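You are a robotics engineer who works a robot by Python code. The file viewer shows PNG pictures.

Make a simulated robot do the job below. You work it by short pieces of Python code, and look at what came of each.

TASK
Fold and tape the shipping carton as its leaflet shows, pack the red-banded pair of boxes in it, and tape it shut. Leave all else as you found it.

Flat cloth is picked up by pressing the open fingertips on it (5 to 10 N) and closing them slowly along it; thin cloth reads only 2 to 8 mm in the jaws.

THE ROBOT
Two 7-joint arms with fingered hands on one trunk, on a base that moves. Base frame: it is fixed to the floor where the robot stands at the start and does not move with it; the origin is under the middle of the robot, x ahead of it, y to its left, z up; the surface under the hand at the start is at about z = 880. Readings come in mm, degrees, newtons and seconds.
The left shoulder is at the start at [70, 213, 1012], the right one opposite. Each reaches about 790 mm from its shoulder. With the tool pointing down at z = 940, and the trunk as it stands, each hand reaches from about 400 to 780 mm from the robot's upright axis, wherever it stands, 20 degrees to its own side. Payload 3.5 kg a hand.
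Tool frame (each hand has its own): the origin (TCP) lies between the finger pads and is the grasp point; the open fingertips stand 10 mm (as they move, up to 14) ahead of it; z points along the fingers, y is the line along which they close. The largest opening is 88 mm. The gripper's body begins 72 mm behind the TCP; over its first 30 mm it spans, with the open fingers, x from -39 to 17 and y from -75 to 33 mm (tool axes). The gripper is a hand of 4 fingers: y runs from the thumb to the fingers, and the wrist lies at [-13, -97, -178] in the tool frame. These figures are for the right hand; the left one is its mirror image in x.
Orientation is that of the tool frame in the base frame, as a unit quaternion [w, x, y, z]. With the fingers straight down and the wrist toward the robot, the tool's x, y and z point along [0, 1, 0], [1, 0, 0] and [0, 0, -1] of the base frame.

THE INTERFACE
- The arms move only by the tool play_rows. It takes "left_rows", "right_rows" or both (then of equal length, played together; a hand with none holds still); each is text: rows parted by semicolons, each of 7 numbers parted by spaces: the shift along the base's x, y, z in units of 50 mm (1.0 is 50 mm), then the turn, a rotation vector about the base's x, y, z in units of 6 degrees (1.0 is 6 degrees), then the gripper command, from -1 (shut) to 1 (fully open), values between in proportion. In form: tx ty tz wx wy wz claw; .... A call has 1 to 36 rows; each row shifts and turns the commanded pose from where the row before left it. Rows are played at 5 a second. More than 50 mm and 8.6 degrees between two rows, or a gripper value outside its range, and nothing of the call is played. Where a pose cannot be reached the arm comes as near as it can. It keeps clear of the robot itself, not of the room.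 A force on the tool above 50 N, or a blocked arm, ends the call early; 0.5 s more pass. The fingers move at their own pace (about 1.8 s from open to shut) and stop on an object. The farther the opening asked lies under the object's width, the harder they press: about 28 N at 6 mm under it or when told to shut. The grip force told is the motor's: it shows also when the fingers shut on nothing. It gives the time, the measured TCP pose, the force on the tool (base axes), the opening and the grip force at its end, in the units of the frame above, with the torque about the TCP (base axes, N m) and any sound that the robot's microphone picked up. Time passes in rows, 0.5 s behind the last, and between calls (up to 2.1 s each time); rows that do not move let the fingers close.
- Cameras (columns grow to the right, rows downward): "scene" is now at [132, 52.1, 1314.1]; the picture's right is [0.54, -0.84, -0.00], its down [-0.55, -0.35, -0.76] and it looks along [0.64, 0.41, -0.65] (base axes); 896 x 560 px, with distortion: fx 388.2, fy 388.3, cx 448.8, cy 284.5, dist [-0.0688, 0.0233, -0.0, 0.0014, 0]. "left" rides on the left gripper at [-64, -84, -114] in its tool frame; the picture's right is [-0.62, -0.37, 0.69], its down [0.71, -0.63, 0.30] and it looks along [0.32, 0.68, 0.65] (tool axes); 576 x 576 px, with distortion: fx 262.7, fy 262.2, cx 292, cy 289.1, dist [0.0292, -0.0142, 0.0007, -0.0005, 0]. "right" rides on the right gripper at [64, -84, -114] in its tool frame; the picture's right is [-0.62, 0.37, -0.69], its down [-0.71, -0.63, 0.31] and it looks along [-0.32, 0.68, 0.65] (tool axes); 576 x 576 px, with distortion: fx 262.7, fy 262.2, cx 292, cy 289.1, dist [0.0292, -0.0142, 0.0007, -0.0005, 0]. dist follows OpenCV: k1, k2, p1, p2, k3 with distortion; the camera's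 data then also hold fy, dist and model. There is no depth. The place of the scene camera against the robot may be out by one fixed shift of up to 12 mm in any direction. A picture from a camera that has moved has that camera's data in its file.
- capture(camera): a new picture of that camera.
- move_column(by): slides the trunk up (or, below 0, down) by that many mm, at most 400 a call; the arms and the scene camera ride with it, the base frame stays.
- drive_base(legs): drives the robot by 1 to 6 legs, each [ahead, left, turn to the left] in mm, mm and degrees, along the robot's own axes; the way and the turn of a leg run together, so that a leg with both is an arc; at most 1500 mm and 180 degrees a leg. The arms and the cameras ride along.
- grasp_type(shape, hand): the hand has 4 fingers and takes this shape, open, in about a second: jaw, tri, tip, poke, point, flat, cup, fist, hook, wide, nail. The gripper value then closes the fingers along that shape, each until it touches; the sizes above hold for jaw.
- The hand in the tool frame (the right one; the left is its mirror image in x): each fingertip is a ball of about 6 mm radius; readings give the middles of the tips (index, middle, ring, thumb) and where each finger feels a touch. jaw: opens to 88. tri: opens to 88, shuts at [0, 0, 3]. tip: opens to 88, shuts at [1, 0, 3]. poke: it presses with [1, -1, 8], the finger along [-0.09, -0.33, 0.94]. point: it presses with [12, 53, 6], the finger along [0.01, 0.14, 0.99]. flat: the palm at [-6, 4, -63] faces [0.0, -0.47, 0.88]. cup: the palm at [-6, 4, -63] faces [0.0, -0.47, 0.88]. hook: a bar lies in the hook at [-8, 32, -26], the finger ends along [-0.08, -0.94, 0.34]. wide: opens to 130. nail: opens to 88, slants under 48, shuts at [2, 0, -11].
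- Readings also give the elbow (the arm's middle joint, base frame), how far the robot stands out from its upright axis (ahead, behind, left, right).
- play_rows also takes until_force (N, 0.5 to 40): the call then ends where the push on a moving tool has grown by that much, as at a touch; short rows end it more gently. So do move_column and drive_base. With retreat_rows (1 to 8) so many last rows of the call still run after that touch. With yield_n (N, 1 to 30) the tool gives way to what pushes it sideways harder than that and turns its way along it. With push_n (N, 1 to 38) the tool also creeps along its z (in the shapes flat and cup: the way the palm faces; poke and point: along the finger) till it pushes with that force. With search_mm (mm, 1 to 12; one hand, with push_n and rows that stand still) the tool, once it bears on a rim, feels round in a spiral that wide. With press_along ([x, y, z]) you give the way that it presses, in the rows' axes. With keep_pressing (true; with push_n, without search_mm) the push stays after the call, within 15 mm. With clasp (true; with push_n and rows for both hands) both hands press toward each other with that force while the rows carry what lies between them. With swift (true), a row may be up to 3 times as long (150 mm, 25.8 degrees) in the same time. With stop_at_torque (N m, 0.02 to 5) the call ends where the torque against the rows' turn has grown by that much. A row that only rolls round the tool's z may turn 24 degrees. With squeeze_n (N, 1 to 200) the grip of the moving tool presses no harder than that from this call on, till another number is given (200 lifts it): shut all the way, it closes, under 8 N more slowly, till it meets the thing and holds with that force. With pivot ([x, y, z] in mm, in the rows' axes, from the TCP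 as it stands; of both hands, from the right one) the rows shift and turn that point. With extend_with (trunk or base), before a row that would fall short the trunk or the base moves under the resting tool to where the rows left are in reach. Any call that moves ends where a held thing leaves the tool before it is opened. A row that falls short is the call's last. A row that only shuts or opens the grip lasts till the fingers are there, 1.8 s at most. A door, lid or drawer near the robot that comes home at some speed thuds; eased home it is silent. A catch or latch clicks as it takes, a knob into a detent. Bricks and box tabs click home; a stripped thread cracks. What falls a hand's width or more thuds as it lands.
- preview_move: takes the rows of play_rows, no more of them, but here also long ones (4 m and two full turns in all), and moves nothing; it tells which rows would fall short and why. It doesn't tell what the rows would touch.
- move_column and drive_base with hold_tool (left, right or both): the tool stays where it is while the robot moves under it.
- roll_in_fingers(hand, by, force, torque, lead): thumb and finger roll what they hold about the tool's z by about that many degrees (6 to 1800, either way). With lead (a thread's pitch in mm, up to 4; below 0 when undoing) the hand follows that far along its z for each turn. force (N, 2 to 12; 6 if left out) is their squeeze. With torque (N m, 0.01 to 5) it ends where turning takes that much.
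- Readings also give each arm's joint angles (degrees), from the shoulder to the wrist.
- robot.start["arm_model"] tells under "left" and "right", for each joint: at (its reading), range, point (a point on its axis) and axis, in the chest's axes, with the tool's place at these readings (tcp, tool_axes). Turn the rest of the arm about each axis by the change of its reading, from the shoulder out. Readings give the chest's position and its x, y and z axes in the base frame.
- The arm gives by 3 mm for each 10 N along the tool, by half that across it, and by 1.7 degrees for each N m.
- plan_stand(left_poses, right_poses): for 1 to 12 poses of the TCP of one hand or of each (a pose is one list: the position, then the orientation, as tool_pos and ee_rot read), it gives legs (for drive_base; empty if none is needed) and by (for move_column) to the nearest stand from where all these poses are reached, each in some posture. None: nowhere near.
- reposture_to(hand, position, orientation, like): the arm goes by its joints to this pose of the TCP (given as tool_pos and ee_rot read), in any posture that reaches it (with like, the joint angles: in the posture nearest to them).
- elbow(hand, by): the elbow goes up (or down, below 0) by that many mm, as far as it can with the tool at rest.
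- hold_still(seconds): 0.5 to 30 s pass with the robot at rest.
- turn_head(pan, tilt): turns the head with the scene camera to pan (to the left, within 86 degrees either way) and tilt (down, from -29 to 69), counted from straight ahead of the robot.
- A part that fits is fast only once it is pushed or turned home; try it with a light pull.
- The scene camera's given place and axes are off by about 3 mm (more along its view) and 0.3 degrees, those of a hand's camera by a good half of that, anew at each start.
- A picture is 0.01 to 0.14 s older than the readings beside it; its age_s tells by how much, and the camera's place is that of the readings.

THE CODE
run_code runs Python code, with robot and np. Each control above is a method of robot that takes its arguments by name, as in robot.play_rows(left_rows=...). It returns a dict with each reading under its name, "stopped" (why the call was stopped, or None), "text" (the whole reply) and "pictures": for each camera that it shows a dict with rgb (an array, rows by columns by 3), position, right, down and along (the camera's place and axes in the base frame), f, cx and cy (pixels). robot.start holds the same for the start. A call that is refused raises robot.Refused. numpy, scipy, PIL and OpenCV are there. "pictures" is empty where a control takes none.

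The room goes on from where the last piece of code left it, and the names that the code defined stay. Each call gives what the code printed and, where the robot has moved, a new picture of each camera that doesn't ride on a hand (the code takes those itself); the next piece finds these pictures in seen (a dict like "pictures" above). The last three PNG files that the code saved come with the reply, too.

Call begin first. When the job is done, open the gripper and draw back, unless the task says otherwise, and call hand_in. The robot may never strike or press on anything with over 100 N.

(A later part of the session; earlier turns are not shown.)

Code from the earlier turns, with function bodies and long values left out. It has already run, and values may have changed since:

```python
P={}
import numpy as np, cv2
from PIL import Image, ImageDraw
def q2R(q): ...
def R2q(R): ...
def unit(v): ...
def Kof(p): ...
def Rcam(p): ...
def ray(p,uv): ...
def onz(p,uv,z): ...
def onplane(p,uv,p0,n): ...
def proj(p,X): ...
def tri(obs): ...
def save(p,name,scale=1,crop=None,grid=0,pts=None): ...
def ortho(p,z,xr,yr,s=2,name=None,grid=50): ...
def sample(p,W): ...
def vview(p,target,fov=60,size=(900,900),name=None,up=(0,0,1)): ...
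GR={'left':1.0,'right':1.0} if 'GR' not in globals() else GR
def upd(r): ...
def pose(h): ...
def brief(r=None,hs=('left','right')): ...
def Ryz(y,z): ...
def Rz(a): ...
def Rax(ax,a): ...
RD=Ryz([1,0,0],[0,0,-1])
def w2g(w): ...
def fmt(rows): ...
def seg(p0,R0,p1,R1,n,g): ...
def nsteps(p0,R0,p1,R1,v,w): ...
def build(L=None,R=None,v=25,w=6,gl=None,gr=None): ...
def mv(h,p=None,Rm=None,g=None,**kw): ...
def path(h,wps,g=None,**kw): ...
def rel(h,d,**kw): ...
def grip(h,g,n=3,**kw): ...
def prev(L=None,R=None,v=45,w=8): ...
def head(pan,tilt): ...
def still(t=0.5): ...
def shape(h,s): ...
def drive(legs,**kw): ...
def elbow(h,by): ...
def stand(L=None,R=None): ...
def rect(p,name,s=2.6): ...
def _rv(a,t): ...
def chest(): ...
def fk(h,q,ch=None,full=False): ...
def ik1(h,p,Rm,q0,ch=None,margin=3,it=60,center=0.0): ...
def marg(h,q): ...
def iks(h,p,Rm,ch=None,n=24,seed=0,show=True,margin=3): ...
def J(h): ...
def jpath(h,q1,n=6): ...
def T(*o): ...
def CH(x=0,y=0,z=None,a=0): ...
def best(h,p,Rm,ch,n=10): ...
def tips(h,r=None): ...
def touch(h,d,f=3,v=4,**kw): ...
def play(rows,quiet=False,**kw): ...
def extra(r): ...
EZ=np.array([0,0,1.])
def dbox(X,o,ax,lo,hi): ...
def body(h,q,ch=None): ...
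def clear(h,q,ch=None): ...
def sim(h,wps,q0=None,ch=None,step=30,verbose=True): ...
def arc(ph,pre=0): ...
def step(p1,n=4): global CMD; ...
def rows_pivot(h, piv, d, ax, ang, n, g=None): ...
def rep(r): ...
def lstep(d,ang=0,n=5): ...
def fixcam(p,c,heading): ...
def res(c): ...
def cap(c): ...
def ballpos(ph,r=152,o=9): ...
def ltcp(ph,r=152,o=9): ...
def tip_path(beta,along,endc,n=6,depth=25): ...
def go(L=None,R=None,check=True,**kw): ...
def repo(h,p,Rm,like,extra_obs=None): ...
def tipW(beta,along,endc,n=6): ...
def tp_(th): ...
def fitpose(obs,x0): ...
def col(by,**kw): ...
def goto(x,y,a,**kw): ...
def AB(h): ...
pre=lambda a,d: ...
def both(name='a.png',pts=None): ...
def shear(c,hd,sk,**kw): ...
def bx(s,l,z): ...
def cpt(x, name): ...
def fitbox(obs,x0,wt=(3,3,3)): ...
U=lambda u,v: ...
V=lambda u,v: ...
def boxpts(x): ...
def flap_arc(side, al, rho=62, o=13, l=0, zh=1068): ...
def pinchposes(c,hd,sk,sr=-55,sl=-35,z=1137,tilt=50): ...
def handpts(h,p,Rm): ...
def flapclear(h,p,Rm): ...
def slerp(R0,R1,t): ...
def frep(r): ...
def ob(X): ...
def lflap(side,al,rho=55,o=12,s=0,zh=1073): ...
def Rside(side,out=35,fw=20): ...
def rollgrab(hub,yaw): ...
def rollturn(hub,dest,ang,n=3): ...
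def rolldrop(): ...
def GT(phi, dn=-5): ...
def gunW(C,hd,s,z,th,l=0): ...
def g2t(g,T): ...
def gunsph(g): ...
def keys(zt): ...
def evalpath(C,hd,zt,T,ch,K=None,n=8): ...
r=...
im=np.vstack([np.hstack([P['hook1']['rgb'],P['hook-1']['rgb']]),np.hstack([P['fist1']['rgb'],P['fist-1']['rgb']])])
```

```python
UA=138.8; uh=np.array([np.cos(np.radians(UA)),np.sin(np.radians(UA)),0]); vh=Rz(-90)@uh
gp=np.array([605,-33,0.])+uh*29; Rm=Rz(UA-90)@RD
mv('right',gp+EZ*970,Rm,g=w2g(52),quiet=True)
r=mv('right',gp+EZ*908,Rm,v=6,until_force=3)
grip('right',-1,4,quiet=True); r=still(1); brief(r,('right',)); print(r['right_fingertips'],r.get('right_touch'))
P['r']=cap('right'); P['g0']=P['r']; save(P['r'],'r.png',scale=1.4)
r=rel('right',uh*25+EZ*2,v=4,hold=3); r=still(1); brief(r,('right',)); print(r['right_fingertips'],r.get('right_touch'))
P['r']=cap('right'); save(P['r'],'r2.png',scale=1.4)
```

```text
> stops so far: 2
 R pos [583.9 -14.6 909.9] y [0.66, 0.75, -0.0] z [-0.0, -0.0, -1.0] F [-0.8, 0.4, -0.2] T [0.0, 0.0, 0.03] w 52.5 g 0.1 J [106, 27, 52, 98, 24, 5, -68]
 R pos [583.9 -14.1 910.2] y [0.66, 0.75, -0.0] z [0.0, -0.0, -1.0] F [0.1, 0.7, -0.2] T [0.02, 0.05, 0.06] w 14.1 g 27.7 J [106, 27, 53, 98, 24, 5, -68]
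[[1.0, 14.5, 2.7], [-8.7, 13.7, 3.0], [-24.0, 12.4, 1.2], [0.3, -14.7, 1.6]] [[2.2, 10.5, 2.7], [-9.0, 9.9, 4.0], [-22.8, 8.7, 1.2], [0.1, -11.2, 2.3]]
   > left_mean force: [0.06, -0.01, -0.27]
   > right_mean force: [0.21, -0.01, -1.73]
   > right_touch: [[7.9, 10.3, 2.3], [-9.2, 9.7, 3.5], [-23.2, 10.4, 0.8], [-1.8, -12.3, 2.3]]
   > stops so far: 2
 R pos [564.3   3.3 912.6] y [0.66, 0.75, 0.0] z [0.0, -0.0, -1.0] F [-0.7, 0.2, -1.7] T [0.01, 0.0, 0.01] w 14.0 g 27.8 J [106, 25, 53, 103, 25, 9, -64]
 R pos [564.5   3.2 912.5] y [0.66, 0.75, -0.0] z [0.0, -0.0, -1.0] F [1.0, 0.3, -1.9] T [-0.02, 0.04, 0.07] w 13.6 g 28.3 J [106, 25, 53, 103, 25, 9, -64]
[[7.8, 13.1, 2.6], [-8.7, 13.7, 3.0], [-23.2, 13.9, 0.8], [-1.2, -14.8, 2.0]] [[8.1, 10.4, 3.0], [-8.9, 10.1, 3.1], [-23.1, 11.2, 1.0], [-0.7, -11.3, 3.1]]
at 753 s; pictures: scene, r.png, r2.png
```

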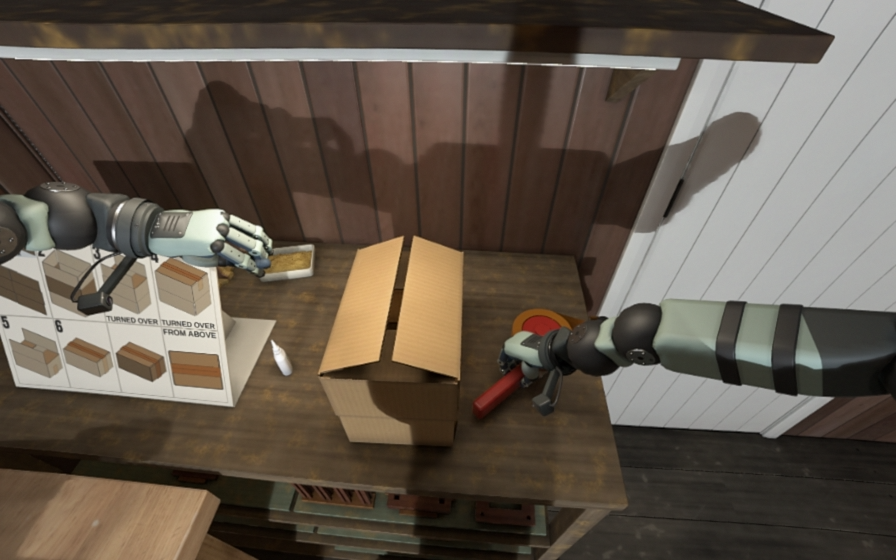

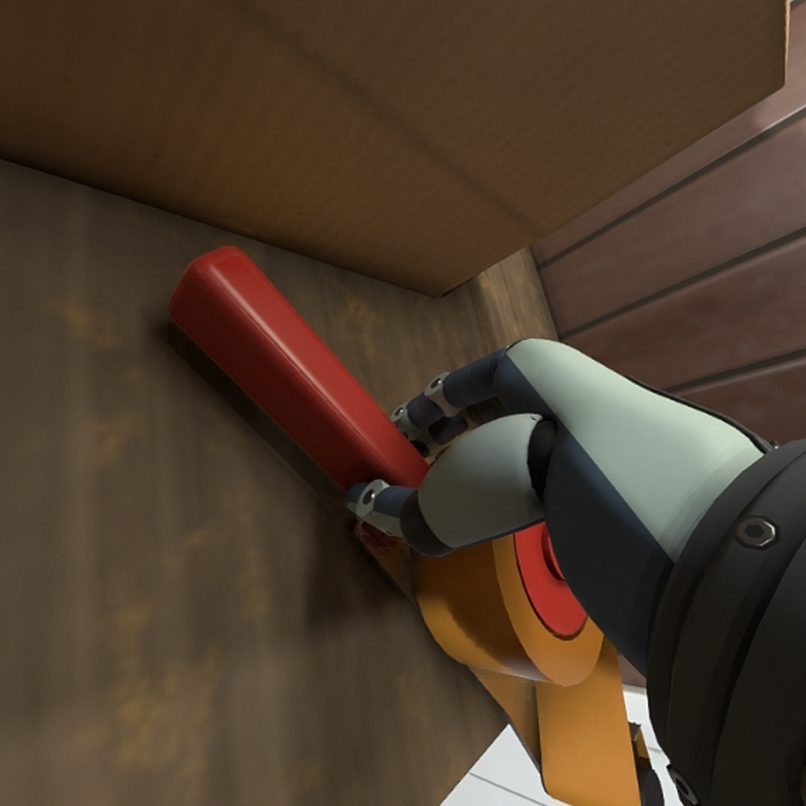

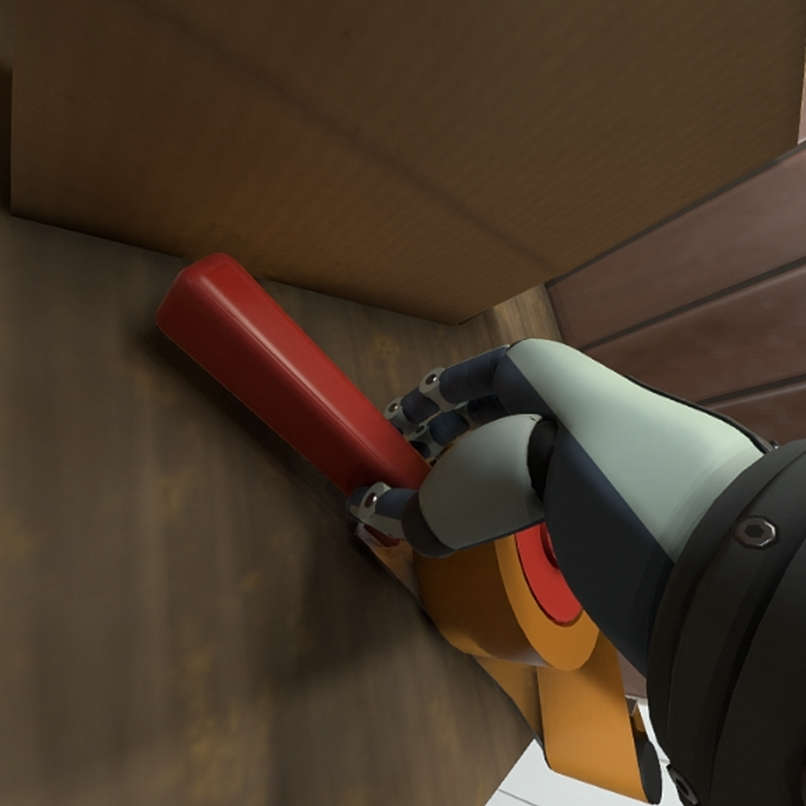

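```python
def hang(r,h='right'):
    t=np.array(r[h+'_fingertips']); return np.degrees(np.arctan2(t[0,1]-t[2,1],t[0,0]-t[2,0]))
p0,R0=pose('right'); ims=[]
for a in (5,10,15,5,-5,-10):
    mv('right',p0,Rz(a)@R0,w=3,quiet=True); r=still(1)
    print(a,'ang in hand',round(hang(r),1),'T',r['right_wrist_torque'],'F',r['right_mean force'],r['right_fingertips'])
P['r']=cap('right'); save(P['r'],'r.png',scale=1.4)
```

```text
5 ang in hand 5.8 T [0.01, 0.04, -0.06] F [0.17, -0.42, -2.06] [[6.7, 13.4, 2.9], [-9.0, 12.9, 2.0], [-22.9, 10.4, -0.3], [1.8, -14.9, 2.8]]
10 ang in hand 2.0 T [-0.06, 0.03, -0.11] F [-0.19, -0.61, -1.79] [[8.8, 12.6, 2.9], [-10.2, 12.7, 1.7], [-23.1, 11.5, 0.2], [1.0, -16.0, 3.0]]
15 ang in hand 6.1 T [-0.05, 0.06, 0.06] F [0.03, 0.28, -2.15] [[-0.2, 13.9, 3.5], [-9.7, 13.2, 2.7], [-23.7, 11.4, -0.3], [-2.4, -15.1, 1.7]]
5 ang in hand 1.6 T [-0.01, 0.04, -0.04] F [0.66, 0.13, -1.96] [[5.7, 13.0, 3.2], [-8.3, 13.4, 2.3], [-22.9, 12.2, -0.5], [-1.4, -14.6, 1.9]]
-5 ang in hand 6.3 T [-0.01, 0.03, 0.06] F [0.41, 0.12, -2.13] [[0.1, 13.7, 1.6], [-10.0, 12.6, 1.5], [-22.5, 11.2, 0.5], [0.0, -15.0, 3.1]]
-10 ang in hand 6.5 T [-0.02, 0.05, -0.04] F [-0.36, 0.28, -1.94] [[4.5, 14.3, 2.6], [-9.9, 12.1, 1.9], [-22.5, 11.2, 0.5], [0.8, -14.6, 3.3]]
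at 765 s; pictures: scene, r.png
```

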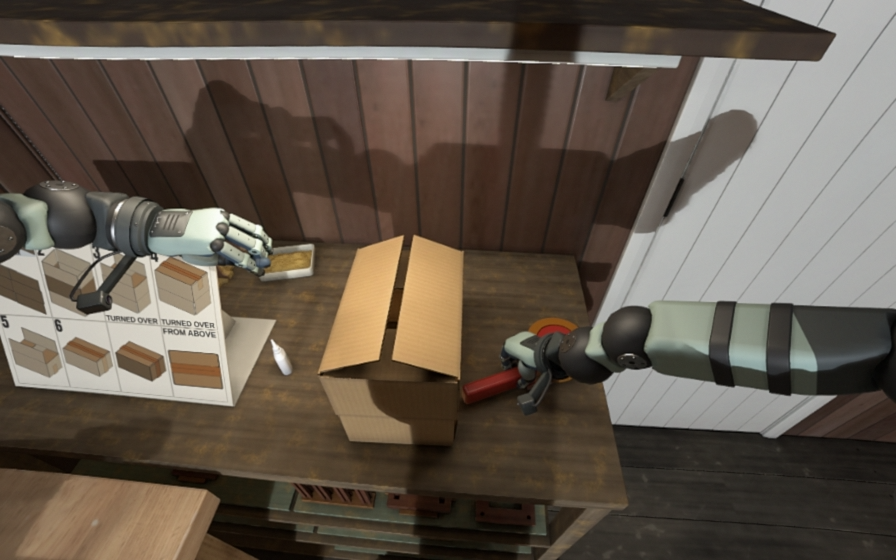

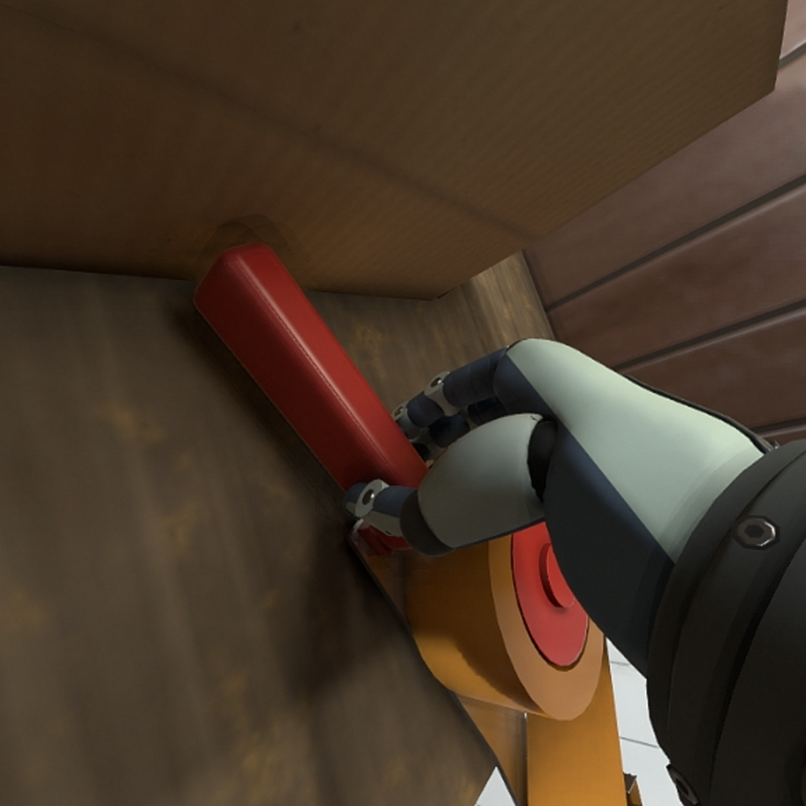

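```python
p0,R0=pose('right'); z=p0[2]
W=[(np.array([545,-25,z]),Rz(55)@RD),(np.array([510,-60,z]),Rz(78)@RD),(np.array([460,-85,z]),Rz(95)@RD)]
sim('right',W+[(np.array([368,-94,z]),Rz(95)@RD)])
grip('right',-1,3,squeeze_n=16,quiet=True)
for i in range(3): r=still(); print(r['right_fingertips'],r['right_grasp_force'],r['right_wrist_torque'])
path('right',W,v=8,w=3,hold=2)
r=still(); print(r['right_fingertips'])
P['r']=cap('right'); save(P['r'],'r.png',scale=1.4)
head(-8,55)
```

```text
sim right: err 0 margin 11 q [120, 52, 36, 133, 22, -9, -113] elb [ 307. -397. 1277.] {}
[[5.1, 13.7, 2.9], [-8.3, 12.6, 2.6], [-23.5, 12.1, 0.5], [-0.1, -16.0, 2.8]] 16.5 [0.0, 0.01, -0.04]
[[5.1, 13.7, 2.9], [-8.3, 12.6, 2.6], [-23.5, 12.1, 0.5], [-0.1, -16.0, 2.8]] 15.8 [-0.05, 0.02, -0.02]
[[5.1, 13.7, 2.9], [-8.3, 12.6, 2.6], [-23.5, 12.1, 0.5], [-0.1, -16.0, 2.8]] 15.7 [-0.02, 0.01, 0.03]
   > left_mean force: [0.19, -0.1, 0.14]
   > right_mean force: [0.44, -0.45, -1.38]
   > right_touch: [[5.1, 10.6, 3.7], [-9.4, 9.7, 2.2], [-22.7, 7.3, -0.2], [-0.3, -12.2, 2.4]]
   > stops so far: 2
 R pos [459.  -87.2 911.5] y [-0.08, 1.0, -0.0] z [-0.01, -0.0, -1.0] F [0.8, -0.5, -1.8] T [0.0, -0.06, 0.0] w 15.1 g 16.0 J [114, 42, 41, 113, 20, -21, -112]
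[[5.1, 13.7, 2.9], [-10.6, 14.1, 3.0], [-24.1, 11.9, 0.1], [-0.1, -16.0, 2.8]]
at 774 s; pictures: scene, r.png
```

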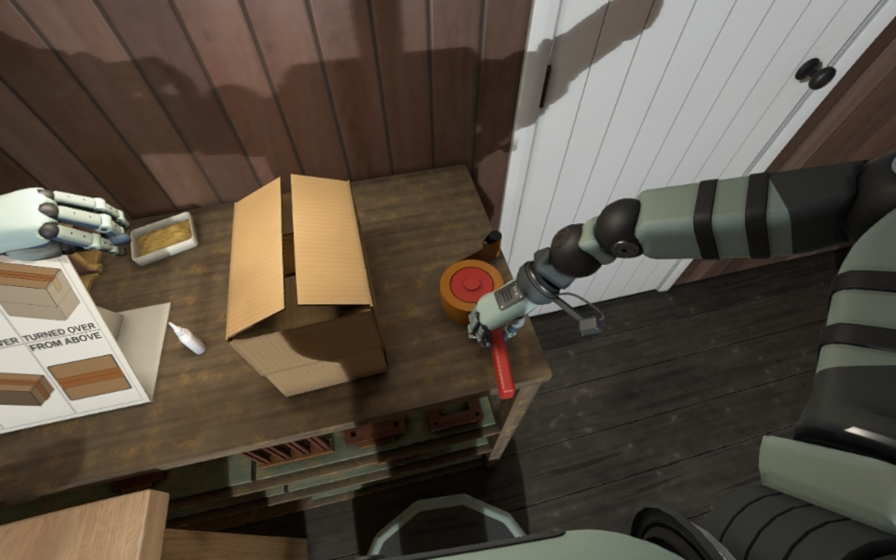

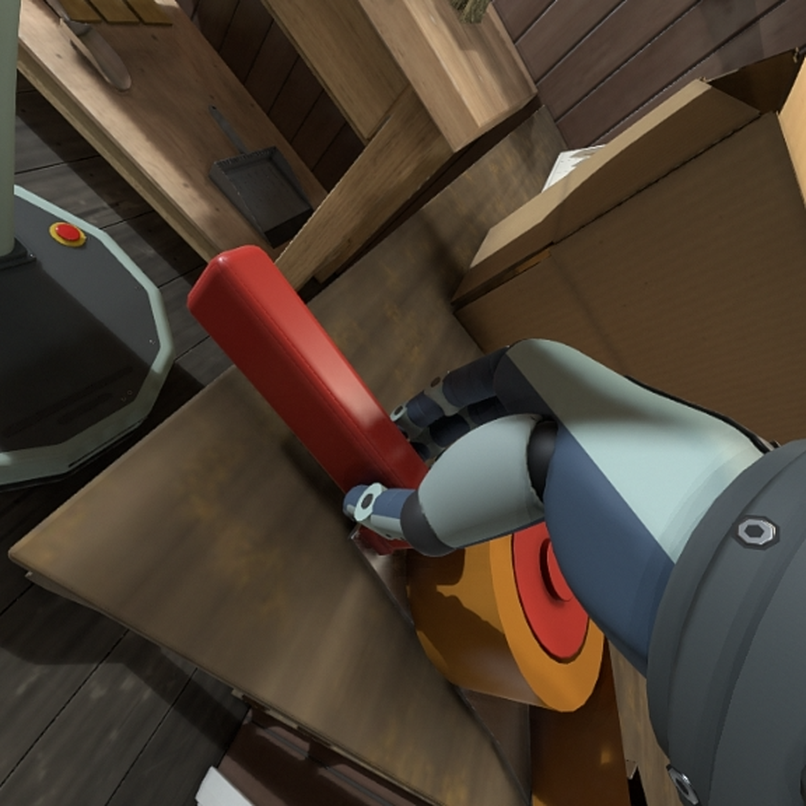

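```python
P['s']=cap('scene'); save(P['s'],'s.png',scale=2.2,crop=(380,220,620,460),grid=20)
for uv in [(551,375),(340,428),(520,290),(468,166)]: print(np.round(onz(P['s'],uv,880)))
HD=np.array([0,0.882,0.471]); HM=np.array([0,-0.471,0.882]); PALM=np.array([0,4,-63.])
def hookT(u0=220,dc=22,mc=12,tilt=0):
    # tool in gun frame: x=u, d=n, m=-v ; handle centre at (d,m)=(dc,mc)
    Rh=np.column_stack([[1,0,0],[0,0,1],[0,-1,0]])@np.column_stack([[1,0,0],HD,HM]).T
    Rh=Rax([0,0,1],tilt)@Rh
    return np.array([u0,27.5,1.5])-Rh@(PALM+HD*dc+HM*mc),Rh
def gunlie(rol,ua):
    u=np.array([np.cos(np.radians(ua)),np.sin(np.radians(ua)),0]); return np.array([rol[0],rol[1],910.]),np.column_stack([u,Rz(-90)@u,-EZ])
g=gunlie((566,-104),185); T=hookT(); W=g2t(g,T); print(np.round(W[0]),np.round(W[1],2))
for b in [(57,40,1200,0),(0,40,1200,0),(-50,40,1200,0),(-50,40,1100,0),(0,-60,1200,0),(0,100,1200,0),(0,0,1200,-25),(0,0,1200,25)]:
    print(b,best('right',*W,CH(*b),n=16))
```

```text
[ 399. -165.  880.]
[360. 169. 880.]
[ 566. -155.  880.]
[ 932. -120.  880.]
[ 348. -141.  904.] [[-1.  -0.   0.1]
 [-0.1  0.5 -0.9]
 [ 0.  -0.9 -0.5]]
(57, 40, 1200, 0) m15 q[117, -4, 46, 129, 61, -8, -65] elb[ 394. -131. 1316.]
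(0, 40, 1200, 0) m20 q[118, -3, 42, 118, 59, -12, -77] elb[ 338. -138. 1317.]
(-50, 40, 1200, 0) m19 q[117, -4, 38, 106, 58, -16, -87] elb[ 290. -136. 1312.]
(-50, 40, 1100, 0) m22 q[134, -1, 42, 112, 59, -29, -91] elb[ 245. -148. 1289.]
(0, -60, 1200, 0) m6 q[114, -17, 50, 102, 65, -21, -76] elb[ 328. -168. 1294.]
(0, 100, 1200, 0) m21 q[120, 4, 34, 123, 56, -6, -82] elb[ 335. -120. 1328.]
(0, 0, 1200, -25) none
(0, 0, 1200, 25) m8 q[122, 12, 30, 136, 52, -6, -58] elb[ 409.  -97. 1332.]
at 774 s; pictures: s.png
```

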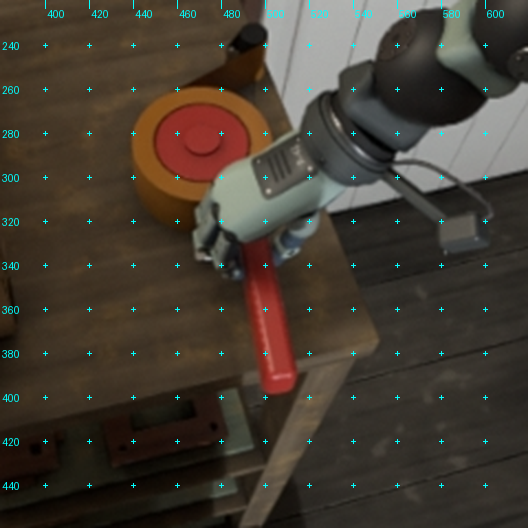

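```python
p0,R0=pose('right')
mv('right',np.array([369,-90,p0[2]-1]),Rz(96)@RD,v=8,hold=2,quiet=True)
r=still(); brief(r,('right',)); P['r']=cap('right'); save(P['r'],'r.png',scale=1.4)
print(r['right_mean force'],r['right_wrist_torque'])
```

```text
R pos [368.3 -89.5 912.2] y [-0.11, 0.99, 0.0] z [0.01, 0.0, -1.0] F [-0.9, 0.0, -2.3] T [-0.01, 0.03, -0.01] w 15.1 g 15.6 J [118, 51, 37, 133, 22, -9, -114]
[-0.95, -0.5, -1.39] [-0.01, 0.03, -0.01]
at 777 s; pictures: scene, r.png
```

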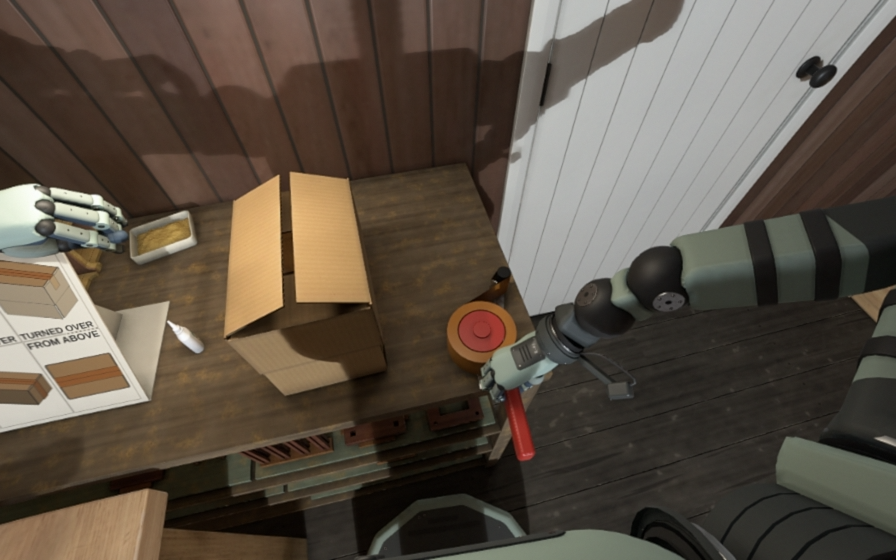

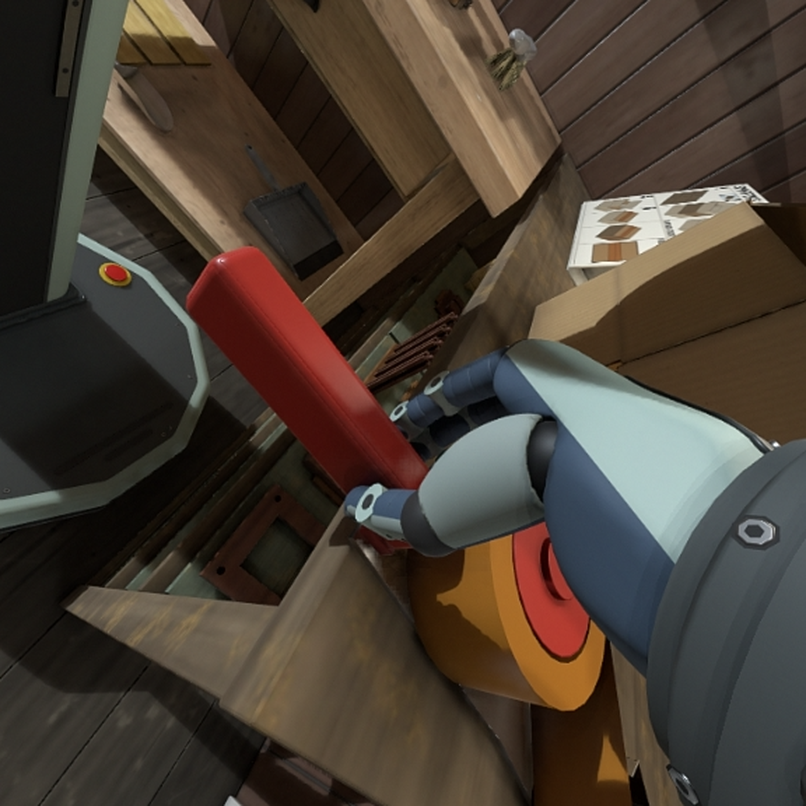

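```python
rel('right',(0,0,-2),v=2,quiet=True); print(still(1)['right_mean force'])
play({'right':[[0,0,0,0,0,0,g] for g in np.linspace(-0.6,0.2,8)]},quiet=True)
rel('right',(0,0,75),quiet=True)
P['r']=cap('right'); P['gun_r']=P['r']
shape('right','hook'); GR['right']=1
g=gunlie((566,-104),185); W=g2t(g,hookT())
p1=W[0]+np.array([20,40,150])
sim('right',[(np.array([390,-90,1040.]),Rz(96)@RD),(p1,W[1])])
path('right',[(np.array([390,-90,1040.]),Rz(96)@RD),(p1,W[1])],quiet=True); brief(still(),('right',))
P['s']=cap('scene'); vview(P['s'],p1+W[1]@np.array([0,10,-50.]),fov=32,size=(900,900),name='v.png')
```

```text
[-0.33, -0.91, 2.4]
 sim right: err 0 margin 8 q [142, -1, 60, 126, 63, -37, -74] elb [ 316. -148. 1426.] {}
 R pos [ 367.1  -99.1 1056.9] y [-0.04, 0.47, -0.88] z [0.08, -0.88, -0.47] F [-0.6, -0.1, -1.3] T [-0.03, 0.0, -0.01] w 40.2 g 0.1 J [148, -3, 56, 127, 55, -39, -72]
at 789 s; pictures: scene, v.png
```

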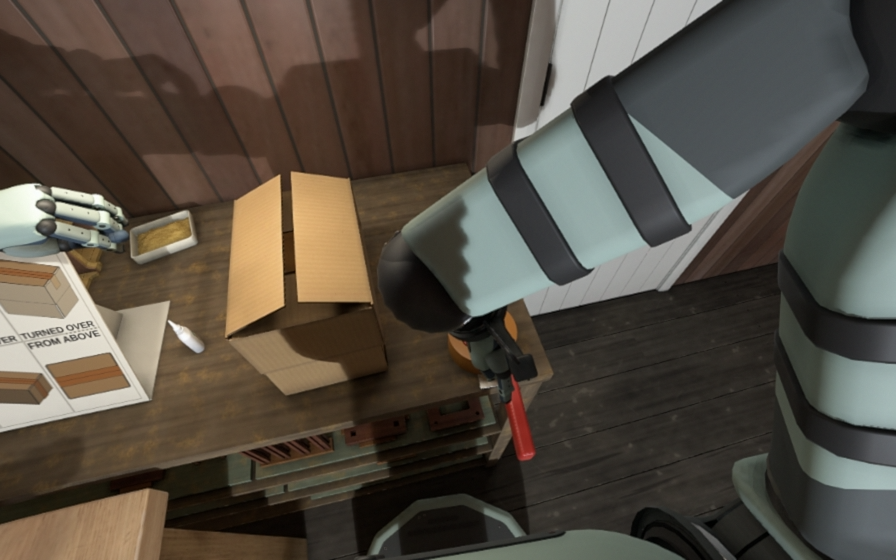

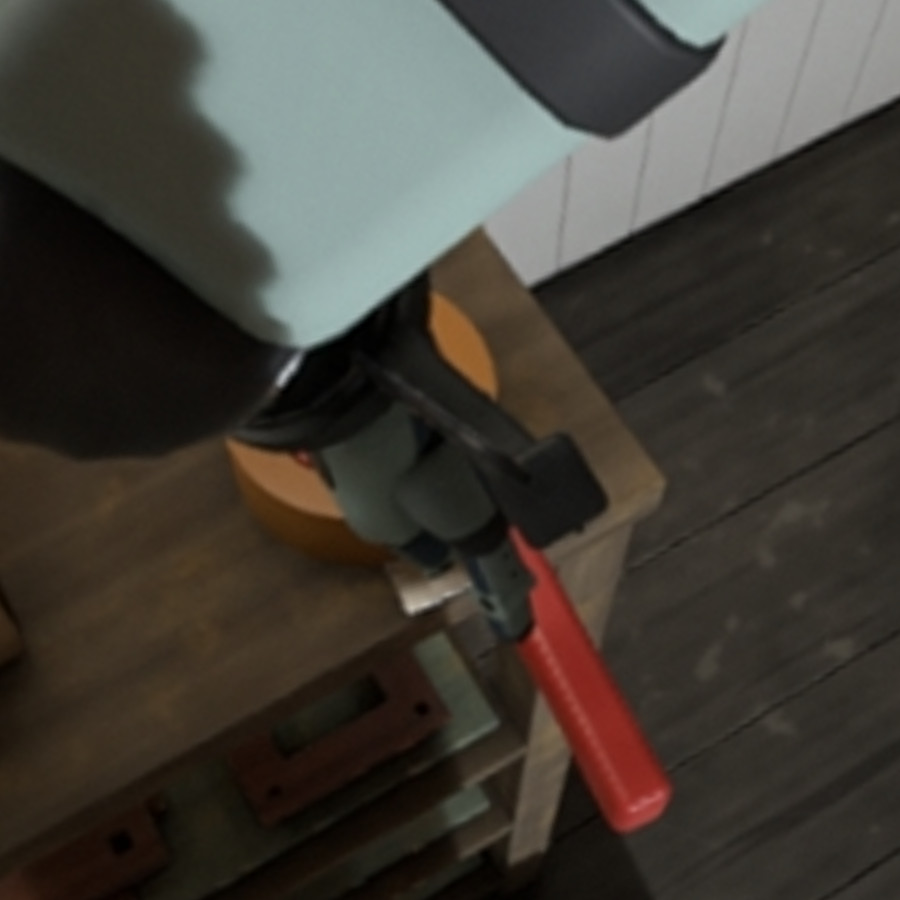

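```python
ortho(P['s'],925,(250,450),(-190,10),s=4,name='o.png',grid=20)
shape('left','hook'); GR['left']=1
cam=P['s']['position']; pl=np.array([430,300,1210.]); los=unit(pl-np.array(cam))
# left tool x points away from the thumb; look from the thumb side
x=los; z=unit(np.cross(x,EZ)); z=unit(z-0.3*np.cross(x,z)*0); y=np.cross(z,x); Rl=np.column_stack([x,y,z]); print(np.round(Rl,2))
sim('left',[(pl,Rl)]); brief(still(),('left',))
```

```text
[[ 0.6  0.4  0.7]
 [ 0.6  0.4 -0.7]
 [-0.6  0.8  0. ]]
 sim left: err 24 margin 2 q [6, 103, 117, 142, -82, -12, -79] elb [ 136.  544. 1243.] {}
 L pos [ 499.5  339.8 1169.8] y [-0.06, -0.84, 0.54] z [0.36, -0.52, -0.78] F [0.6, -0.5, -0.3] T [0.03, -0.01, 0.0] w 39.8 g 0.1 J [158, 84, 36, 98, 36, -63, -128]
at 791 s; pictures: scene, o.png
```

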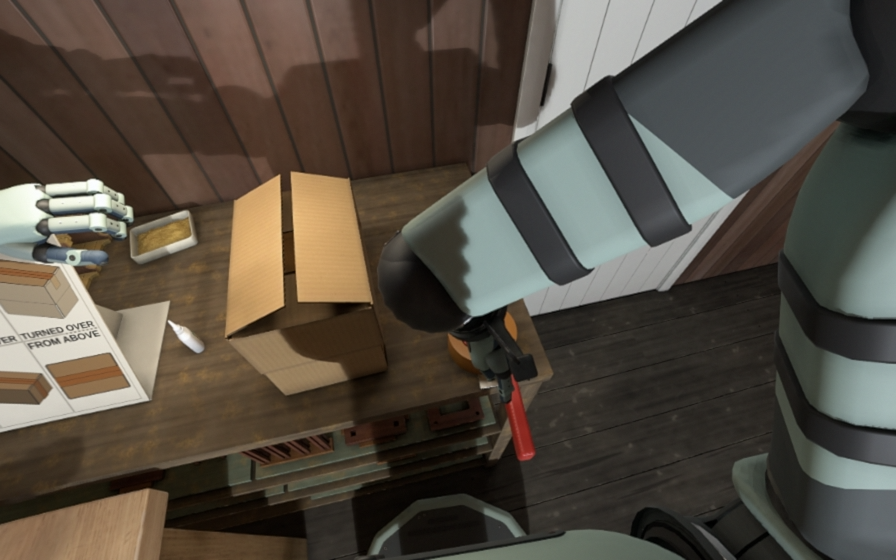

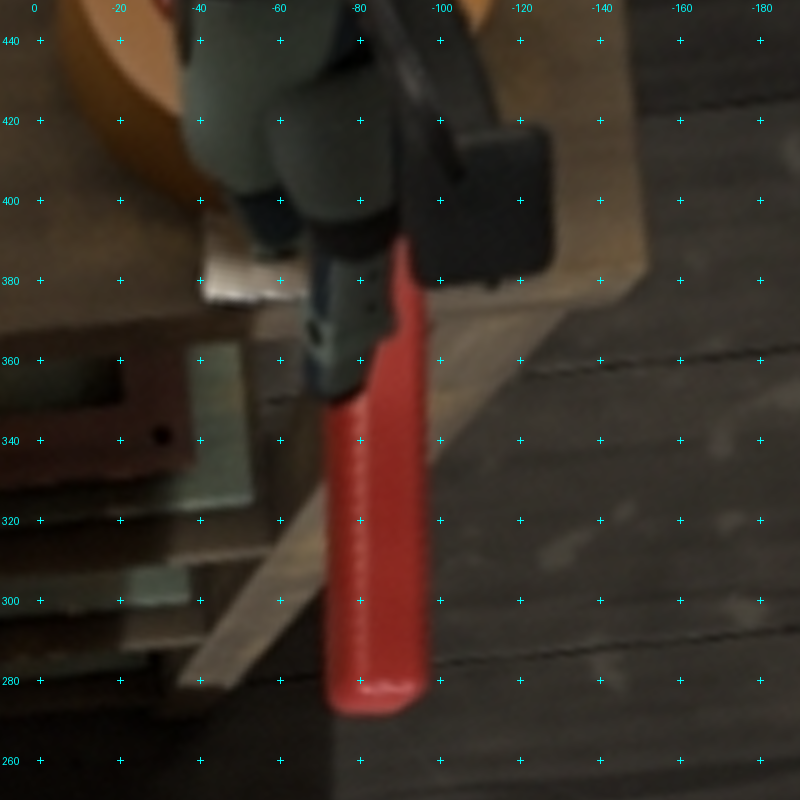

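```python
p0,R0=pose('left'); pl=np.array([450,270,1215.]); los=unit(pl-np.array(cam))
ax=np.cross(R0[:,0],los); Rl=Rax(unit(ax),np.degrees(np.arcsin(np.linalg.norm(ax))))@R0
sim('left',[(pl,Rl)]); mv('left',pl,Rl,quiet=True); head(35,40); r=still(); brief(r,('left',))
def handview(p,h,plane='x',off=0,name='v.png',rng=((-60,80),(-40,60)),s=6):
    p0,R0=pose(h); (a0,a1),(b0,b1)=rng
    aa,bb=np.meshgrid(np.arange(a0,a1,1/s),np.arange(b1,b0,-1/s))
    if plane=='x': L=PALM+aa[...,None]*HD+bb[...,None]*HM+np.array([off,0,0])
    else: L=PALM+aa[...,None]*HD+off*HM+bb[...,None]*np.array([1,0,0])
    X=p0+L@R0.T; uv=np.array(proj(p,X.reshape(-1,3))).reshape(aa.shape+(2,)).astype(np.float32)
    im=Image.fromarray(cv2.remap(p['rgb'],uv[...,0],uv[...,1],cv2.INTER_CUBIC)); d=ImageDraw.Draw(im)
    for a in range(a0,a1,10):
        d.text(((a-a0)*s,2),str(a),fill=(255,255,0))
        for b in range(b0,b1+1,10): d.ellipse([(a-a0)*s-1,(b1-b)*s-1,(a-a0)*s+1,(b1-b)*s+1],fill=(0,255,255))
    for b in range(b0,b1,10): d.text((2,(b1-b)*s),str(b),fill=(255,255,0))
    im.save(name)
P['s']=cap('scene'); handview(P['s'],'left',off=-5,name='v.png')
grip('left',0.1,5,quiet=True); still(); P['s']=cap('scene'); handview(P['s'],'left',off=-5,name='v2.png')
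```

```text
sim left: err 0 margin 15 q [139, 93, 71, 120, 43, -39, -52] elb [ 143.  547. 1204.] {}
 L pos [ 448.1  272.3 1215.4] y [0.79, -0.46, 0.41] z [-0.04, -0.7, -0.71] F [-0.2, -0.8, -0.5] T [-0.01, -0.02, 0.01] w 39.8 g 0.1 J [157, 94, 56, 120, 46, -40, -53]
at 799 s; pictures: scene, v.png, v2.png
```

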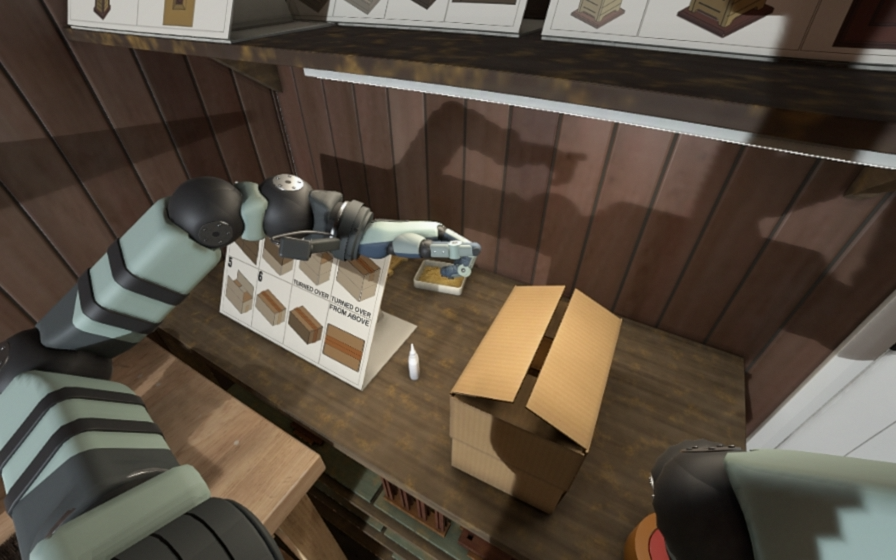

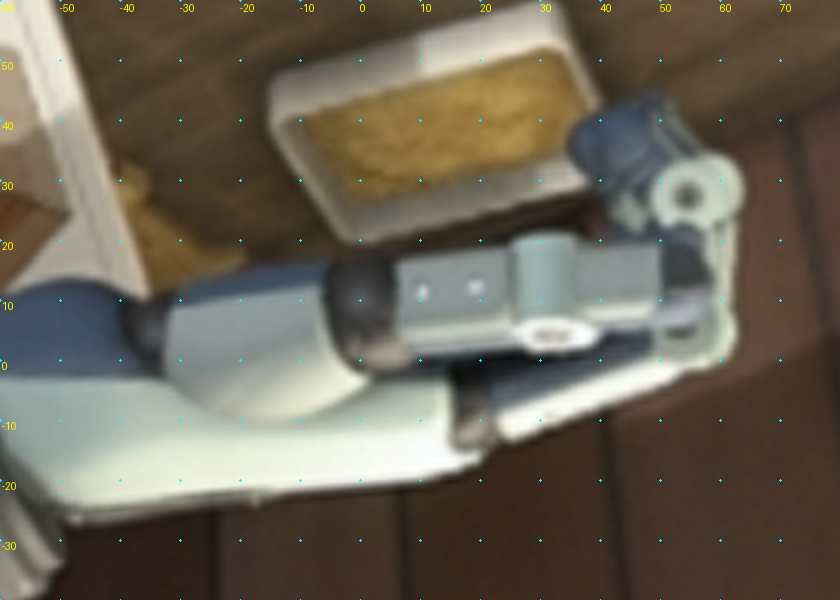

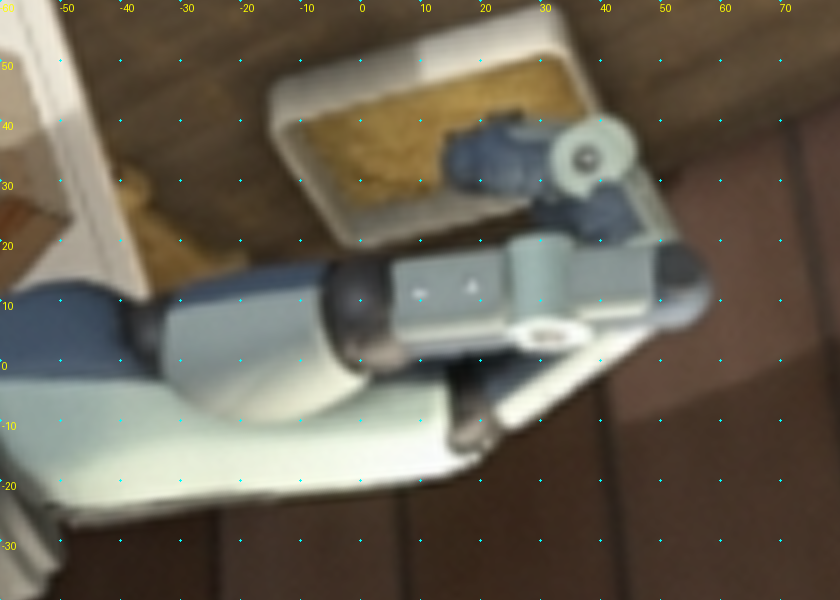

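```python
head(-5,55)
g=gunlie((569,-114.5),180); T=hookT(222,16,18.5,13); W=g2t(g,T); vh=g[1][:,1]
pa=W[0]+vh*42
sim('right',[(pa+EZ*80,W[1]),(pa,W[1]),W])
path('right',[(pa+EZ*80,W[1])],quiet=True)
r=mv('right',pa,W[1],v=6,until_force=3)
P['r']=cap('right'); save(P['r'],'r.png',scale=1.4)
```

```text
sim right: err 0 margin 11 q [116, -5, 45, 122, 57, -16, -54] elb [ 397. -131. 1312.] {'table': 37}
   > stops so far: 2
 R pos [337.3 -83.9 900.7] y [0.11, 0.46, -0.88] z [-0.2, -0.86, -0.47] F [0.4, -0.4, -0.3] T [-0.01, 0.0, -0.01] w 40.2 g 0.1 J [120, -14, 44, 119, 50, -22, -49]
at 805 s; pictures: scene, r.png
```

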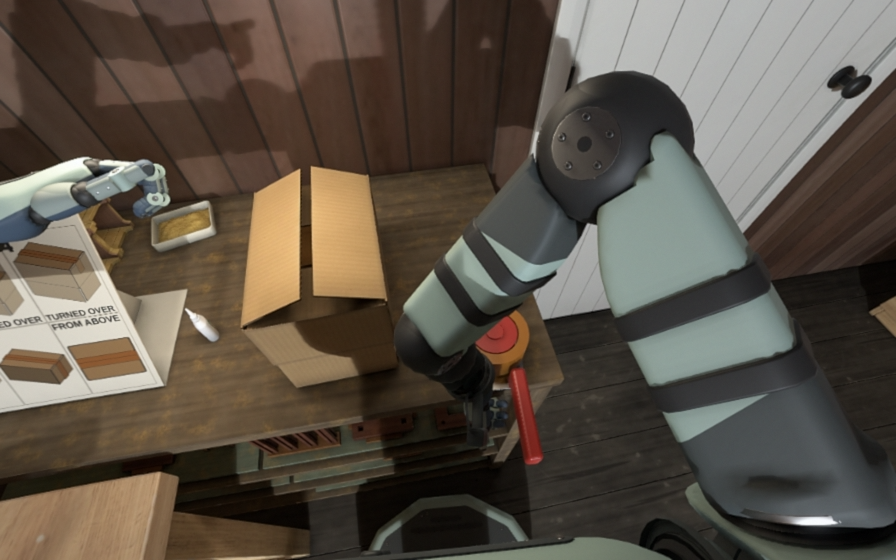

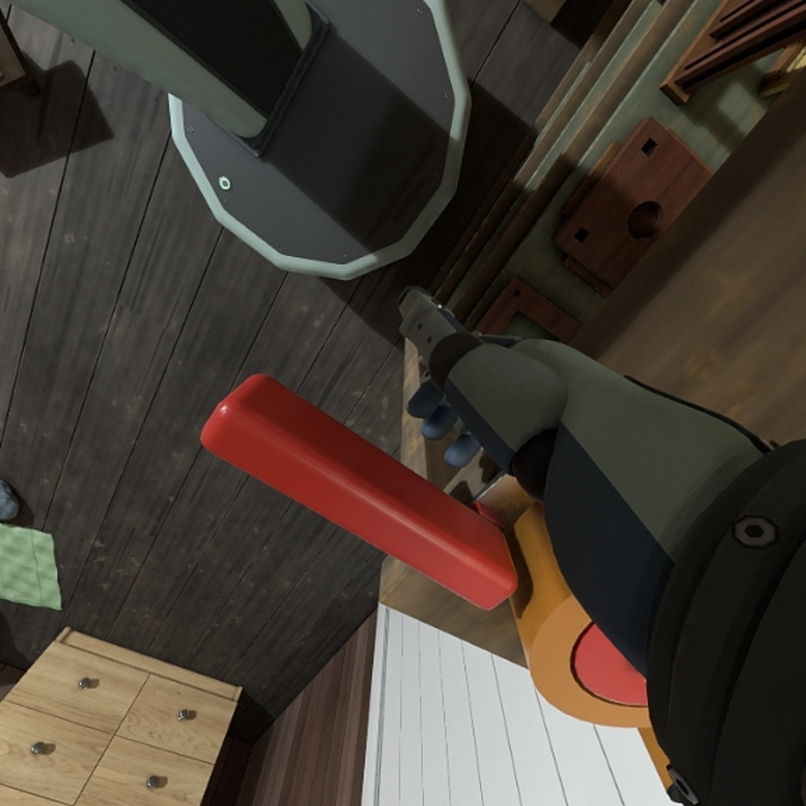

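```python
r=mv('right',W[0]+vh*2,W[1],v=4,until_force=2.5)
r=still(); print(r['right_fingertips'],r.get('right_touch'),r['right_mean force'])
P['r']=cap('right'); save(P['r'],'r.png',scale=1.4)
```

```text
> stops so far: 2
 R pos [ 338.8 -123.4  895.2] y [0.11, 0.46, -0.88] z [-0.2, -0.86, -0.47] F [0.1, 0.4, 0.9] T [0.0, -0.01, 0.0] w 40.2 g 0.0 J [120, -10, 40, 123, 48, -17, -51]
[[7.6, 28.1, -14.2], [-9.0, 30.9, -7.9], [-24.3, 25.6, -12.9], [42.3, 40.3, -35.1]] None [0.1, 0.02, 0.0]
at 808 s; pictures: scene, r.png
```

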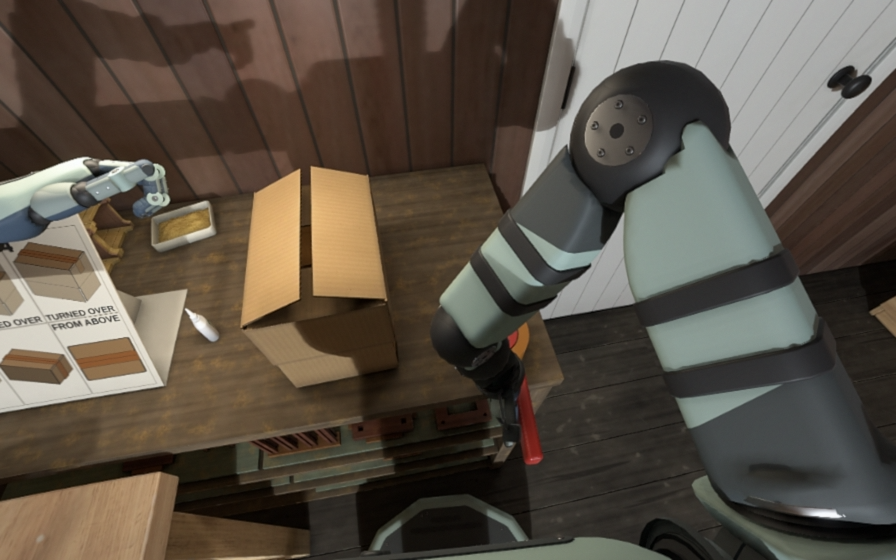

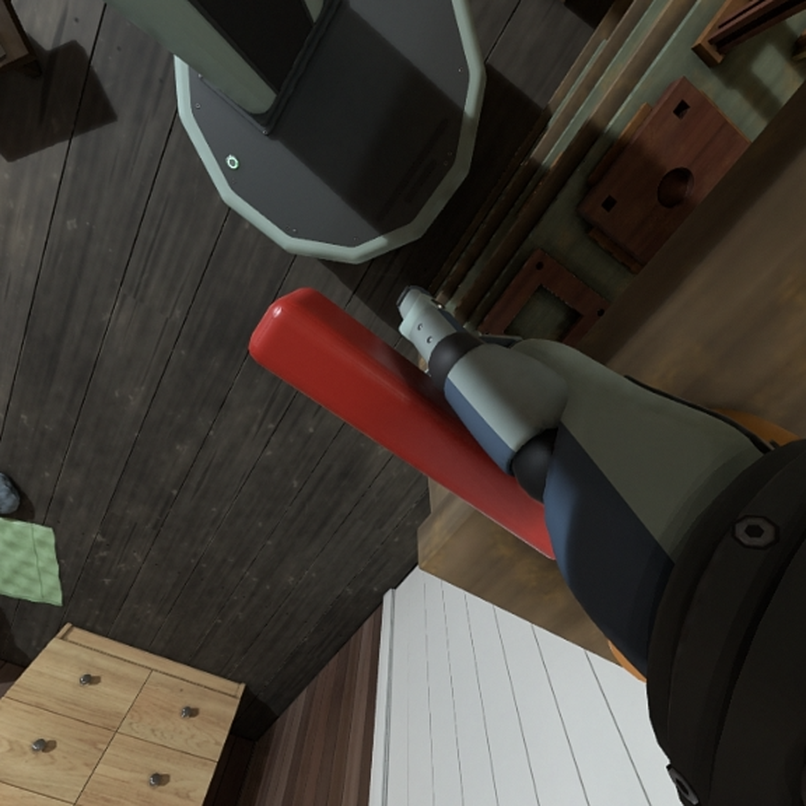

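```python
print(np.round(W[0],1))
r=mv('right',W[0]-vh*4+EZ*2,W[1],v=3,until_force=2.5,quiet=True)
r=still(); brief(r,('right',)); print(r['right_fingertips'],r.get('right_touch'),r['right_mean force'])
play({'right':[[0,0,0,0,0,0,g] for g in list(np.linspace(0.9,-0.4,10))+[-1,-1]]},quiet=True,squeeze_n=200)
def hs(h='right'):
    r=still(); f=lambda t:None if t is None else [round(t[0]),round((np.array(t)-PALM)@HD),round((np.array(t)-PALM)@HM)]
    print(' tips(x,d,m)',[f(t) for t in r[h+'_fingertips']],'touch',[f(t) for t in (r.get(h+'_touch') or [])],'g',r[h+'_grasp_force'],'F',r[h+'_mean force'],'T',r[h+'_wrist_torque']); return r
for i in range(3): r=hs()
brief(r,('right',))
P['r']=cap('right'); save(P['r'],'r.png',scale=1.4)
```

```text
[ 338.2 -125.   898.4]
 R pos [ 339.3 -128.2  898.4] y [0.11, 0.46, -0.88] z [-0.2, -0.86, -0.47] F [-0.1, 1.8, 1.1] T [-0.03, -0.01, 0.0] w 40.2 g 0.0 J [121, -9, 40, 124, 48, -17, -52]
[[7.6, 28.1, -14.2], [-9.0, 30.9, -7.9], [-24.3, 25.6, -12.9], [41.0, 41.4, -34.5]] [None, None, None, [22.0, -1.0, -51.6]] [-0.21, 0.44, 0.02]
 tips(x,d,m) [[6, 17, 28], [-8, 13, 31], [-23, 11, 26], [42, 45, 8]] touch [[6, 13, 28], [-8, 14, 27], [-22, 11, 22], [13, -17, 7]] g 28.6 F [0.4, -0.55, -0.04] T [-0.28, 0.11, -0.13]
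 tips(x,d,m) [[6, 16, 28], [-8, 11, 30], [-23, 8, 24], [42, 45, 8]] touch [[6, 12, 28], [-7, 12, 27], [-22, 8, 22], [12, -19, 7]] g 27.8 F [-0.17, -0.19, -0.15] T [-0.27, 0.1, -0.1]
 tips(x,d,m) [[6, 13, 28], [-8, 9, 29], [-23, 6, 23], [42, 45, 8]] touch [[6, 10, 28], [-7, 10, 26], [-22, 7, 21], [12, -21, 7]] g 28.0 F [0.4, -0.62, 0.02] T [-0.25, 0.08, -0.1]
 R pos [ 338.1 -128.5  898.4] y [0.11, 0.45, -0.89] z [-0.2, -0.86, -0.46] F [-0.1, 0.0, -0.4] T [-0.25, 0.08, -0.1] w 10.2 g 28.0 J [121, -9, 40, 124, 49, -17, -52]
at 814 s; pictures: scene, r.png
```

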